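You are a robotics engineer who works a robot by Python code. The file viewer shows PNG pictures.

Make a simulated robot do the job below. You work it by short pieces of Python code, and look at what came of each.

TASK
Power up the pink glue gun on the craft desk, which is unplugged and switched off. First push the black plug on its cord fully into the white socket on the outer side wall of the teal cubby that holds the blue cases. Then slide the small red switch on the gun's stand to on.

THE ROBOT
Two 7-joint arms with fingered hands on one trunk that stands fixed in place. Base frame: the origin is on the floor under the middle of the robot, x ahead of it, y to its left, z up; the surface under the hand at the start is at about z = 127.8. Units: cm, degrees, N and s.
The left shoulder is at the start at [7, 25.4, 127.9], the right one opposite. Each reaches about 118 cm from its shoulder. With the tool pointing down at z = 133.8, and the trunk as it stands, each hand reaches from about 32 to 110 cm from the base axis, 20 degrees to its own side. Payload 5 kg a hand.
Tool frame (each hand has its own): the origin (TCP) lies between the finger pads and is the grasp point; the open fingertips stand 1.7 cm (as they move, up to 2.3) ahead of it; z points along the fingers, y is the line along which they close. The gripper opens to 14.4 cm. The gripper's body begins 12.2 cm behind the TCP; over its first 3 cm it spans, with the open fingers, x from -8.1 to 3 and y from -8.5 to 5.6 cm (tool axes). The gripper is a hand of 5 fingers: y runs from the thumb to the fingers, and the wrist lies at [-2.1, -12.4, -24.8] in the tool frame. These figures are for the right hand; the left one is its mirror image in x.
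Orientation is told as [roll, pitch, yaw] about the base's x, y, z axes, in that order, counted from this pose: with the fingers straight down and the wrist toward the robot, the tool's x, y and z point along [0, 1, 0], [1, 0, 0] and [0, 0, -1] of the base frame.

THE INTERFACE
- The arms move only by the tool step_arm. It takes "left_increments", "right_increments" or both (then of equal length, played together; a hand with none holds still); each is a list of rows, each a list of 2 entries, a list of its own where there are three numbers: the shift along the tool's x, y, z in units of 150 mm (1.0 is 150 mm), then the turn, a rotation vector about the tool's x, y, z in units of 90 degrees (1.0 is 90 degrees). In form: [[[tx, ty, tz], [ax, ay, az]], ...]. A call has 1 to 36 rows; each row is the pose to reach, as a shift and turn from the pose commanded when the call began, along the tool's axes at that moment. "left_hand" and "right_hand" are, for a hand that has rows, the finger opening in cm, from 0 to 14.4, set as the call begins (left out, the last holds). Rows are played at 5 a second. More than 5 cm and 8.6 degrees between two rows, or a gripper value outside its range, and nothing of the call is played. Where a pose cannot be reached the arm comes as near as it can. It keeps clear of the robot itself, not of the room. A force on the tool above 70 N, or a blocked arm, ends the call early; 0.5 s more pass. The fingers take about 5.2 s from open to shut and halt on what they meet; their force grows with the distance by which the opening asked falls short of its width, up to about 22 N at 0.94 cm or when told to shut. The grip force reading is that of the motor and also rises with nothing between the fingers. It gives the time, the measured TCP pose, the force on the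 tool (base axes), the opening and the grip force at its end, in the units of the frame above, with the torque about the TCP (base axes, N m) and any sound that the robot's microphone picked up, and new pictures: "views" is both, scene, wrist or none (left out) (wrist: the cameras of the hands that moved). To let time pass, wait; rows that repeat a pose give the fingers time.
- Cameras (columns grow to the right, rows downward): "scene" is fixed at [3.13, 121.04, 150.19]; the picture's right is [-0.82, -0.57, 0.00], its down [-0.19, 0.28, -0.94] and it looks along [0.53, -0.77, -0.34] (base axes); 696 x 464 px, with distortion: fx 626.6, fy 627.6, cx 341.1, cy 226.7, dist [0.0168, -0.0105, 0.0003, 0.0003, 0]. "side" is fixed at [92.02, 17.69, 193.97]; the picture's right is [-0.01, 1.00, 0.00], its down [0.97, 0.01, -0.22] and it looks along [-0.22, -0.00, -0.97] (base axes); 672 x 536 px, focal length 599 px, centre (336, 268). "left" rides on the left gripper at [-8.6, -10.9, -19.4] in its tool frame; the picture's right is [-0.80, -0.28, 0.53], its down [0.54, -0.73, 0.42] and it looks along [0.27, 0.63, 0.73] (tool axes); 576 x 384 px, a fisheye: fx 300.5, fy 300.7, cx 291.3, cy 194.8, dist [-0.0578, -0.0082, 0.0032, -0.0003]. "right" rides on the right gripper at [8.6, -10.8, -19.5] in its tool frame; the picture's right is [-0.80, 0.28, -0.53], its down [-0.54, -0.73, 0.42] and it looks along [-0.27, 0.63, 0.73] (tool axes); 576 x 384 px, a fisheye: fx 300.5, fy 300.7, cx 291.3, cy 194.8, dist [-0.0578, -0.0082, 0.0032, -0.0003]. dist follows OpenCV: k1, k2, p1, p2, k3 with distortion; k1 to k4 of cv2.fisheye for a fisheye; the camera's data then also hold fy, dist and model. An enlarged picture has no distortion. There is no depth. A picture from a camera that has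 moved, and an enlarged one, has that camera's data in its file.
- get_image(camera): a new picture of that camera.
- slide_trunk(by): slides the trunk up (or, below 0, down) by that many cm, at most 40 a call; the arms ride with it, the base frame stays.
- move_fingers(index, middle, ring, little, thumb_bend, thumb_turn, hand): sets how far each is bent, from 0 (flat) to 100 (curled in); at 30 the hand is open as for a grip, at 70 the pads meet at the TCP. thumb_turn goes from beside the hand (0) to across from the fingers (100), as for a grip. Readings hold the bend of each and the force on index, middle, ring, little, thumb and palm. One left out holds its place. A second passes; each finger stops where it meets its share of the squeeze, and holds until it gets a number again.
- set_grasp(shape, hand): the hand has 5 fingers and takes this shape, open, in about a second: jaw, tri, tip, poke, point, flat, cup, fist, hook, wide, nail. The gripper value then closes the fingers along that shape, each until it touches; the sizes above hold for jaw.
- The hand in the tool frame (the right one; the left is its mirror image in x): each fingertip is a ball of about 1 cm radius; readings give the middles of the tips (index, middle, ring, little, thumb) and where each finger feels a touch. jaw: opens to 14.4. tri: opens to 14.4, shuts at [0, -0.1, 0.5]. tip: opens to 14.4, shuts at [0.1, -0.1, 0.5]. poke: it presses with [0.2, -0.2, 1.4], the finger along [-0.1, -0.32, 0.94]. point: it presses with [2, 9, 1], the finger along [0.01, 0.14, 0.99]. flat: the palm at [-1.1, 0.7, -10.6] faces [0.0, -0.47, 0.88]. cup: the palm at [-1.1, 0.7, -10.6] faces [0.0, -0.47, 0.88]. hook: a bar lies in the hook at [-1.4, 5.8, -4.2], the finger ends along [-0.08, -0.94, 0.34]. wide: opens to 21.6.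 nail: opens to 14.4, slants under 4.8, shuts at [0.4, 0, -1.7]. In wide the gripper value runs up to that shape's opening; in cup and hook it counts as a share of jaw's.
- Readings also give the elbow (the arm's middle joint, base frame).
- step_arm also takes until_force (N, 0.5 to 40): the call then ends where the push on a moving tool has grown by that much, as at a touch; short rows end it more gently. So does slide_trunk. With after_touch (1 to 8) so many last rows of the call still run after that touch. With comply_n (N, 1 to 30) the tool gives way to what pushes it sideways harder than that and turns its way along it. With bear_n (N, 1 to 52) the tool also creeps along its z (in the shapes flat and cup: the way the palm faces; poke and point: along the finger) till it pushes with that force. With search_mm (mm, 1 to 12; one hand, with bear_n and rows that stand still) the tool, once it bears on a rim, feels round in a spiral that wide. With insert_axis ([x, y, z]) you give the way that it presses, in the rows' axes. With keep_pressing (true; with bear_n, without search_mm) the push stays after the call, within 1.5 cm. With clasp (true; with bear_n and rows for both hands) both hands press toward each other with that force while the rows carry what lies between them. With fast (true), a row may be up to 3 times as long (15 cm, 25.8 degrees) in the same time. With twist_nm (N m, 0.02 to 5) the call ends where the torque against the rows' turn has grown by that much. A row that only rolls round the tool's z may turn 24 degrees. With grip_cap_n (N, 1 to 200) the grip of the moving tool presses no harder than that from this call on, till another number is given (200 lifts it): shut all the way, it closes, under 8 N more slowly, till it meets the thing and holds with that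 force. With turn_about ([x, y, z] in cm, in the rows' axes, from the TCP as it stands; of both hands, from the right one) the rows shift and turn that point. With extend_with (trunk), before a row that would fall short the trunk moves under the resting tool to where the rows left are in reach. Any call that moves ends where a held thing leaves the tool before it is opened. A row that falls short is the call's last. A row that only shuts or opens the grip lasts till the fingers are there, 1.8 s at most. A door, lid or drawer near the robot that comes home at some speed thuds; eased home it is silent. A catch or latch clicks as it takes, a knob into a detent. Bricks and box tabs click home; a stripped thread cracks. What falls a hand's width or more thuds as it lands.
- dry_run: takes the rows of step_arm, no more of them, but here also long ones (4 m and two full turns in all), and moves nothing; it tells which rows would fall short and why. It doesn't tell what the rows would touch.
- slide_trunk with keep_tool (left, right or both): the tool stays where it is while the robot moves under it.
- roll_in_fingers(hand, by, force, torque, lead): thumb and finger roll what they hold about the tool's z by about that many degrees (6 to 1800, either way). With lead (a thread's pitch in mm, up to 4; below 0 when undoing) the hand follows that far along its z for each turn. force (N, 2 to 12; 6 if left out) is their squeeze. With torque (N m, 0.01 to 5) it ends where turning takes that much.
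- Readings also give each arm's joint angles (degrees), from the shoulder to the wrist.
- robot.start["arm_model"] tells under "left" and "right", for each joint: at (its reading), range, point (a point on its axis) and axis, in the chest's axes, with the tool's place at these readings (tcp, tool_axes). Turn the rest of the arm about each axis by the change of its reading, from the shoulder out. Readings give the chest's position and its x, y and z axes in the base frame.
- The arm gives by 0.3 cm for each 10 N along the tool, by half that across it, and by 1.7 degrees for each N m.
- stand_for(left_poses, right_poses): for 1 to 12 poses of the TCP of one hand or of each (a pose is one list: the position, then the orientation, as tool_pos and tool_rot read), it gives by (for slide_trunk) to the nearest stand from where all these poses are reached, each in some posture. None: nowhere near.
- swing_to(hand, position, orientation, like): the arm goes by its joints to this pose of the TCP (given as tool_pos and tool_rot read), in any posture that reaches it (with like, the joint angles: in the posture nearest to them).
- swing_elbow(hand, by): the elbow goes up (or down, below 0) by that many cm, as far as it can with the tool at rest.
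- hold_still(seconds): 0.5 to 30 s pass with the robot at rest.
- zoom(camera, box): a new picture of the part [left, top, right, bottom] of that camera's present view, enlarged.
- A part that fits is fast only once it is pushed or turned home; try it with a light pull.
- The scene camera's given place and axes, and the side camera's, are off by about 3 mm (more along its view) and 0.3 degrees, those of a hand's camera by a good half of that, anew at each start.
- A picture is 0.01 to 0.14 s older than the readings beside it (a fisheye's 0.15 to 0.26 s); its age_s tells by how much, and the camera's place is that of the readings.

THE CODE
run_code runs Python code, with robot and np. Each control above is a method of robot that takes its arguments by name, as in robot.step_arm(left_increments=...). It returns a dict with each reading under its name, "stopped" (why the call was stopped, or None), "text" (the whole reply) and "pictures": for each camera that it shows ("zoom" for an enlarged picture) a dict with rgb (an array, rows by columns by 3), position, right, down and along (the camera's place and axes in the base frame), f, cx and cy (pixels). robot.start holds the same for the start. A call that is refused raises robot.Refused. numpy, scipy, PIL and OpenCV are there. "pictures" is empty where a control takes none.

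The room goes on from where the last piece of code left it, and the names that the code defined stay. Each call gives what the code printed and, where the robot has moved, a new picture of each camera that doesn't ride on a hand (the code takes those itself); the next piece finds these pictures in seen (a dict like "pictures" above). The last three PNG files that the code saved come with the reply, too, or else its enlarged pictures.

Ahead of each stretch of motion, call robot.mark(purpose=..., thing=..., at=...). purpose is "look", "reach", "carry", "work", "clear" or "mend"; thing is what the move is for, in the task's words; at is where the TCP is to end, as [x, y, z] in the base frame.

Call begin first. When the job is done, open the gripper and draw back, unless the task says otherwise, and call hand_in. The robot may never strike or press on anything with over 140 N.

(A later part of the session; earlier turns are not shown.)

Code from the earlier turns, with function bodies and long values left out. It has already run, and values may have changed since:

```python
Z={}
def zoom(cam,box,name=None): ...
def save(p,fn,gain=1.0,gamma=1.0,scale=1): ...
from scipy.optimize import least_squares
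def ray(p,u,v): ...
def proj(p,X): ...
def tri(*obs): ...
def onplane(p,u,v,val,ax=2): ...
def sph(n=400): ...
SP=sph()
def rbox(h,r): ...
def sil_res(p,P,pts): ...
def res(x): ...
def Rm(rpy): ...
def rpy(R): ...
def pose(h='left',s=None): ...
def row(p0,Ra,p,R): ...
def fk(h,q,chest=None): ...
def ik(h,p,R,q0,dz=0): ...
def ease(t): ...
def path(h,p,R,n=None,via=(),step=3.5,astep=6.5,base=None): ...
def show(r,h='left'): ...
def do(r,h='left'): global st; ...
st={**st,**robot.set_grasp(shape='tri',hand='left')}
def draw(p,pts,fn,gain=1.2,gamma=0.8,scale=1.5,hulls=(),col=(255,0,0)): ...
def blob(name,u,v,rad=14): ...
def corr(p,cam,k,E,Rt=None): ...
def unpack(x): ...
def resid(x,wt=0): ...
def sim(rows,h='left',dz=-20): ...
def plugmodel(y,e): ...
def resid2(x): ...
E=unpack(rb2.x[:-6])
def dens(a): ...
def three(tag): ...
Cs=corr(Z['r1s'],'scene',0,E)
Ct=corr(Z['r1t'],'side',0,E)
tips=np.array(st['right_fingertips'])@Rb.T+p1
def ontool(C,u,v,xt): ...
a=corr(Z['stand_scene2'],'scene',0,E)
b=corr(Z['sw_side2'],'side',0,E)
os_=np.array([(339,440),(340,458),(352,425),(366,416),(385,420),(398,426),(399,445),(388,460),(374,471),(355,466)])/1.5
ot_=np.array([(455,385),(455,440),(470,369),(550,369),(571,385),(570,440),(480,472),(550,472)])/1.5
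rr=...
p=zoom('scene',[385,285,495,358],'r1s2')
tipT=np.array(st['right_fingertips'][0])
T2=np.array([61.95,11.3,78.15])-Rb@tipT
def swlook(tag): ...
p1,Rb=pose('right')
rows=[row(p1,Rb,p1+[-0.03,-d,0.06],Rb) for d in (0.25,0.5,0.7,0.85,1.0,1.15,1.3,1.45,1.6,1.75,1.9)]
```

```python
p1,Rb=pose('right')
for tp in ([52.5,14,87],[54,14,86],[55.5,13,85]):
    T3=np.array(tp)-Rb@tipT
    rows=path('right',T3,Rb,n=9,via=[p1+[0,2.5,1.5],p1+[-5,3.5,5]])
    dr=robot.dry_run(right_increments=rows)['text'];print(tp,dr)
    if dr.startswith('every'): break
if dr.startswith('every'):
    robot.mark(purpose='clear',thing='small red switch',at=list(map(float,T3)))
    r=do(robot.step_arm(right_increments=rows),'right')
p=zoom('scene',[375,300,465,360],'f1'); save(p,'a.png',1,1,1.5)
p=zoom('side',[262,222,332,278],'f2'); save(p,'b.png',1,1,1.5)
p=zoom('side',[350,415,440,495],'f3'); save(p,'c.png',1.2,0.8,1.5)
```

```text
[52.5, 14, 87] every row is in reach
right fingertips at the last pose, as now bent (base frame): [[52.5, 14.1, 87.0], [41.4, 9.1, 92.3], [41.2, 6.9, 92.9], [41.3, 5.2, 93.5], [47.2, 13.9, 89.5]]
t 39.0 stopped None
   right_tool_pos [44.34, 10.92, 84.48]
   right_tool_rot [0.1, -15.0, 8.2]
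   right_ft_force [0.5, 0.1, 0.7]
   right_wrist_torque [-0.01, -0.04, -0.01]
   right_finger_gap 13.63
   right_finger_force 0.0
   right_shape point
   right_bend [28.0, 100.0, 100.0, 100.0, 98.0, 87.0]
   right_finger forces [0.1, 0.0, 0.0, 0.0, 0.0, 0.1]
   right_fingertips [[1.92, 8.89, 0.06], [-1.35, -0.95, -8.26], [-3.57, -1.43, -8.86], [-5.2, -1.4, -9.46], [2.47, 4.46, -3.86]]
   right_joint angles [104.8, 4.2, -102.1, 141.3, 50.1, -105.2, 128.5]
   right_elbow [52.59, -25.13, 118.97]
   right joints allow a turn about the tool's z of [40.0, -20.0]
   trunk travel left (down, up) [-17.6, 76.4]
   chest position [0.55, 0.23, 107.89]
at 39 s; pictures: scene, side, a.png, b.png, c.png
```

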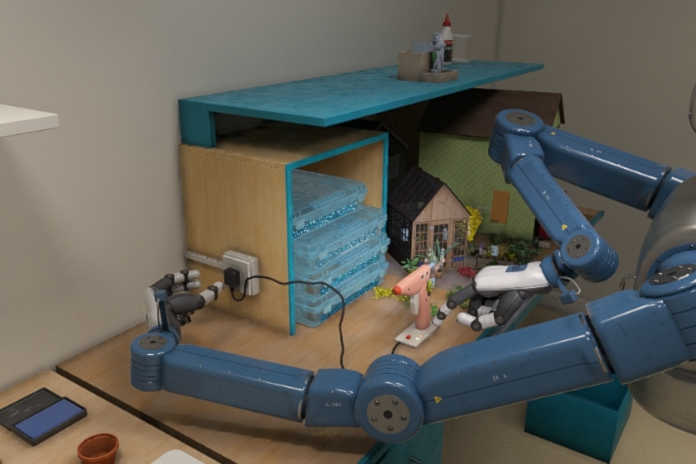

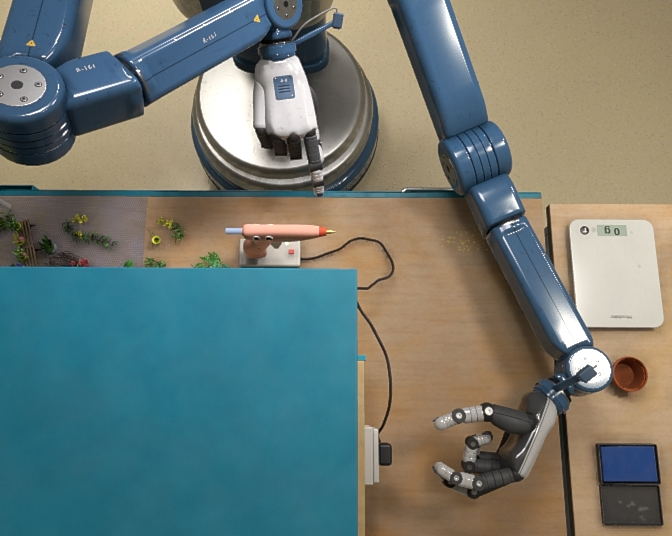

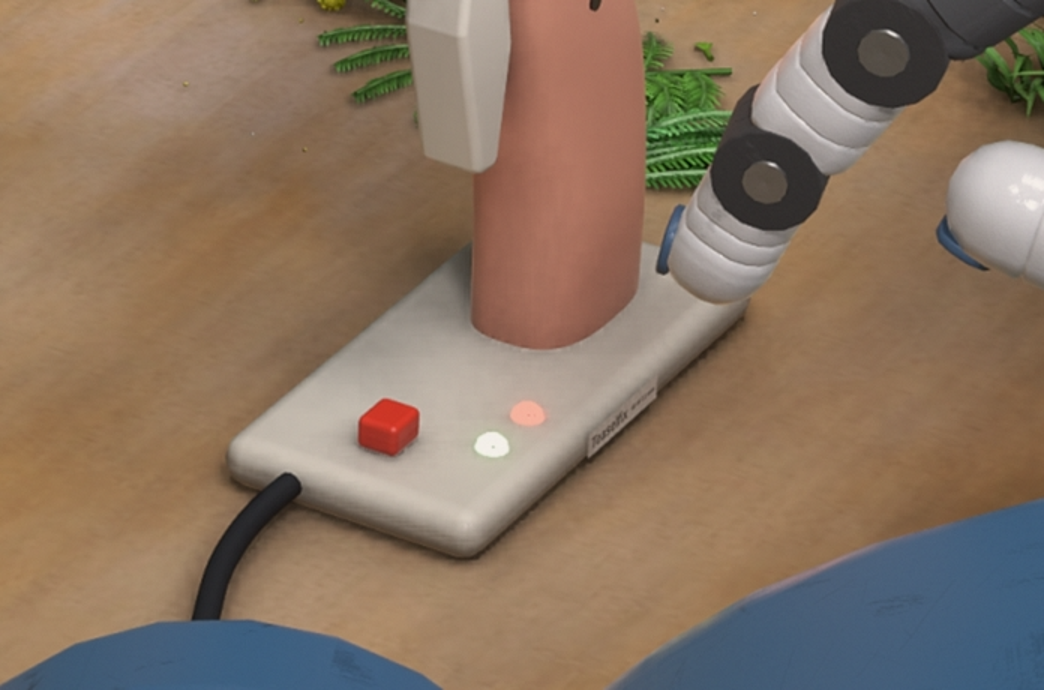

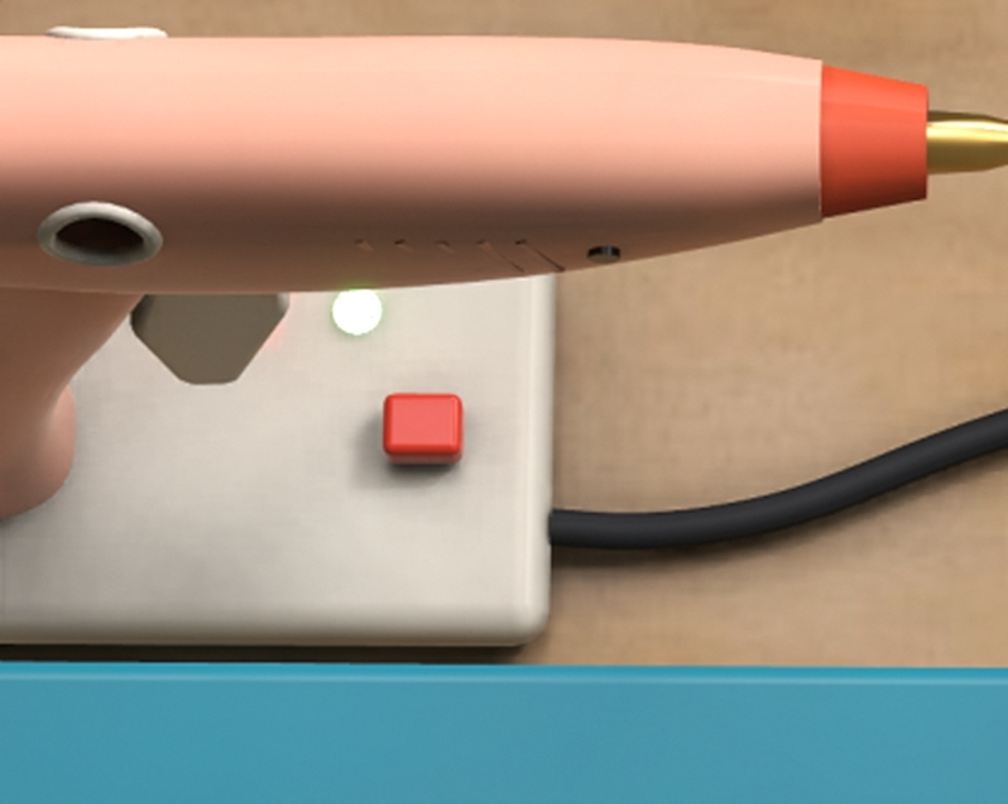

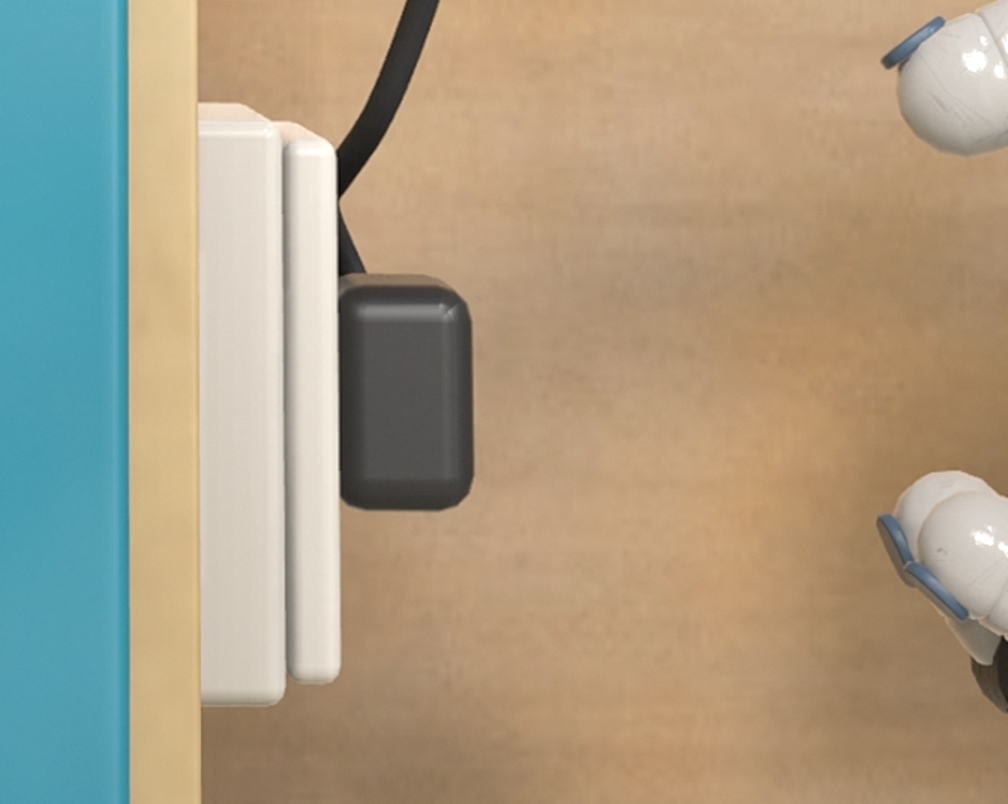

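Request:
hand_in()

```text
Handed in.
```

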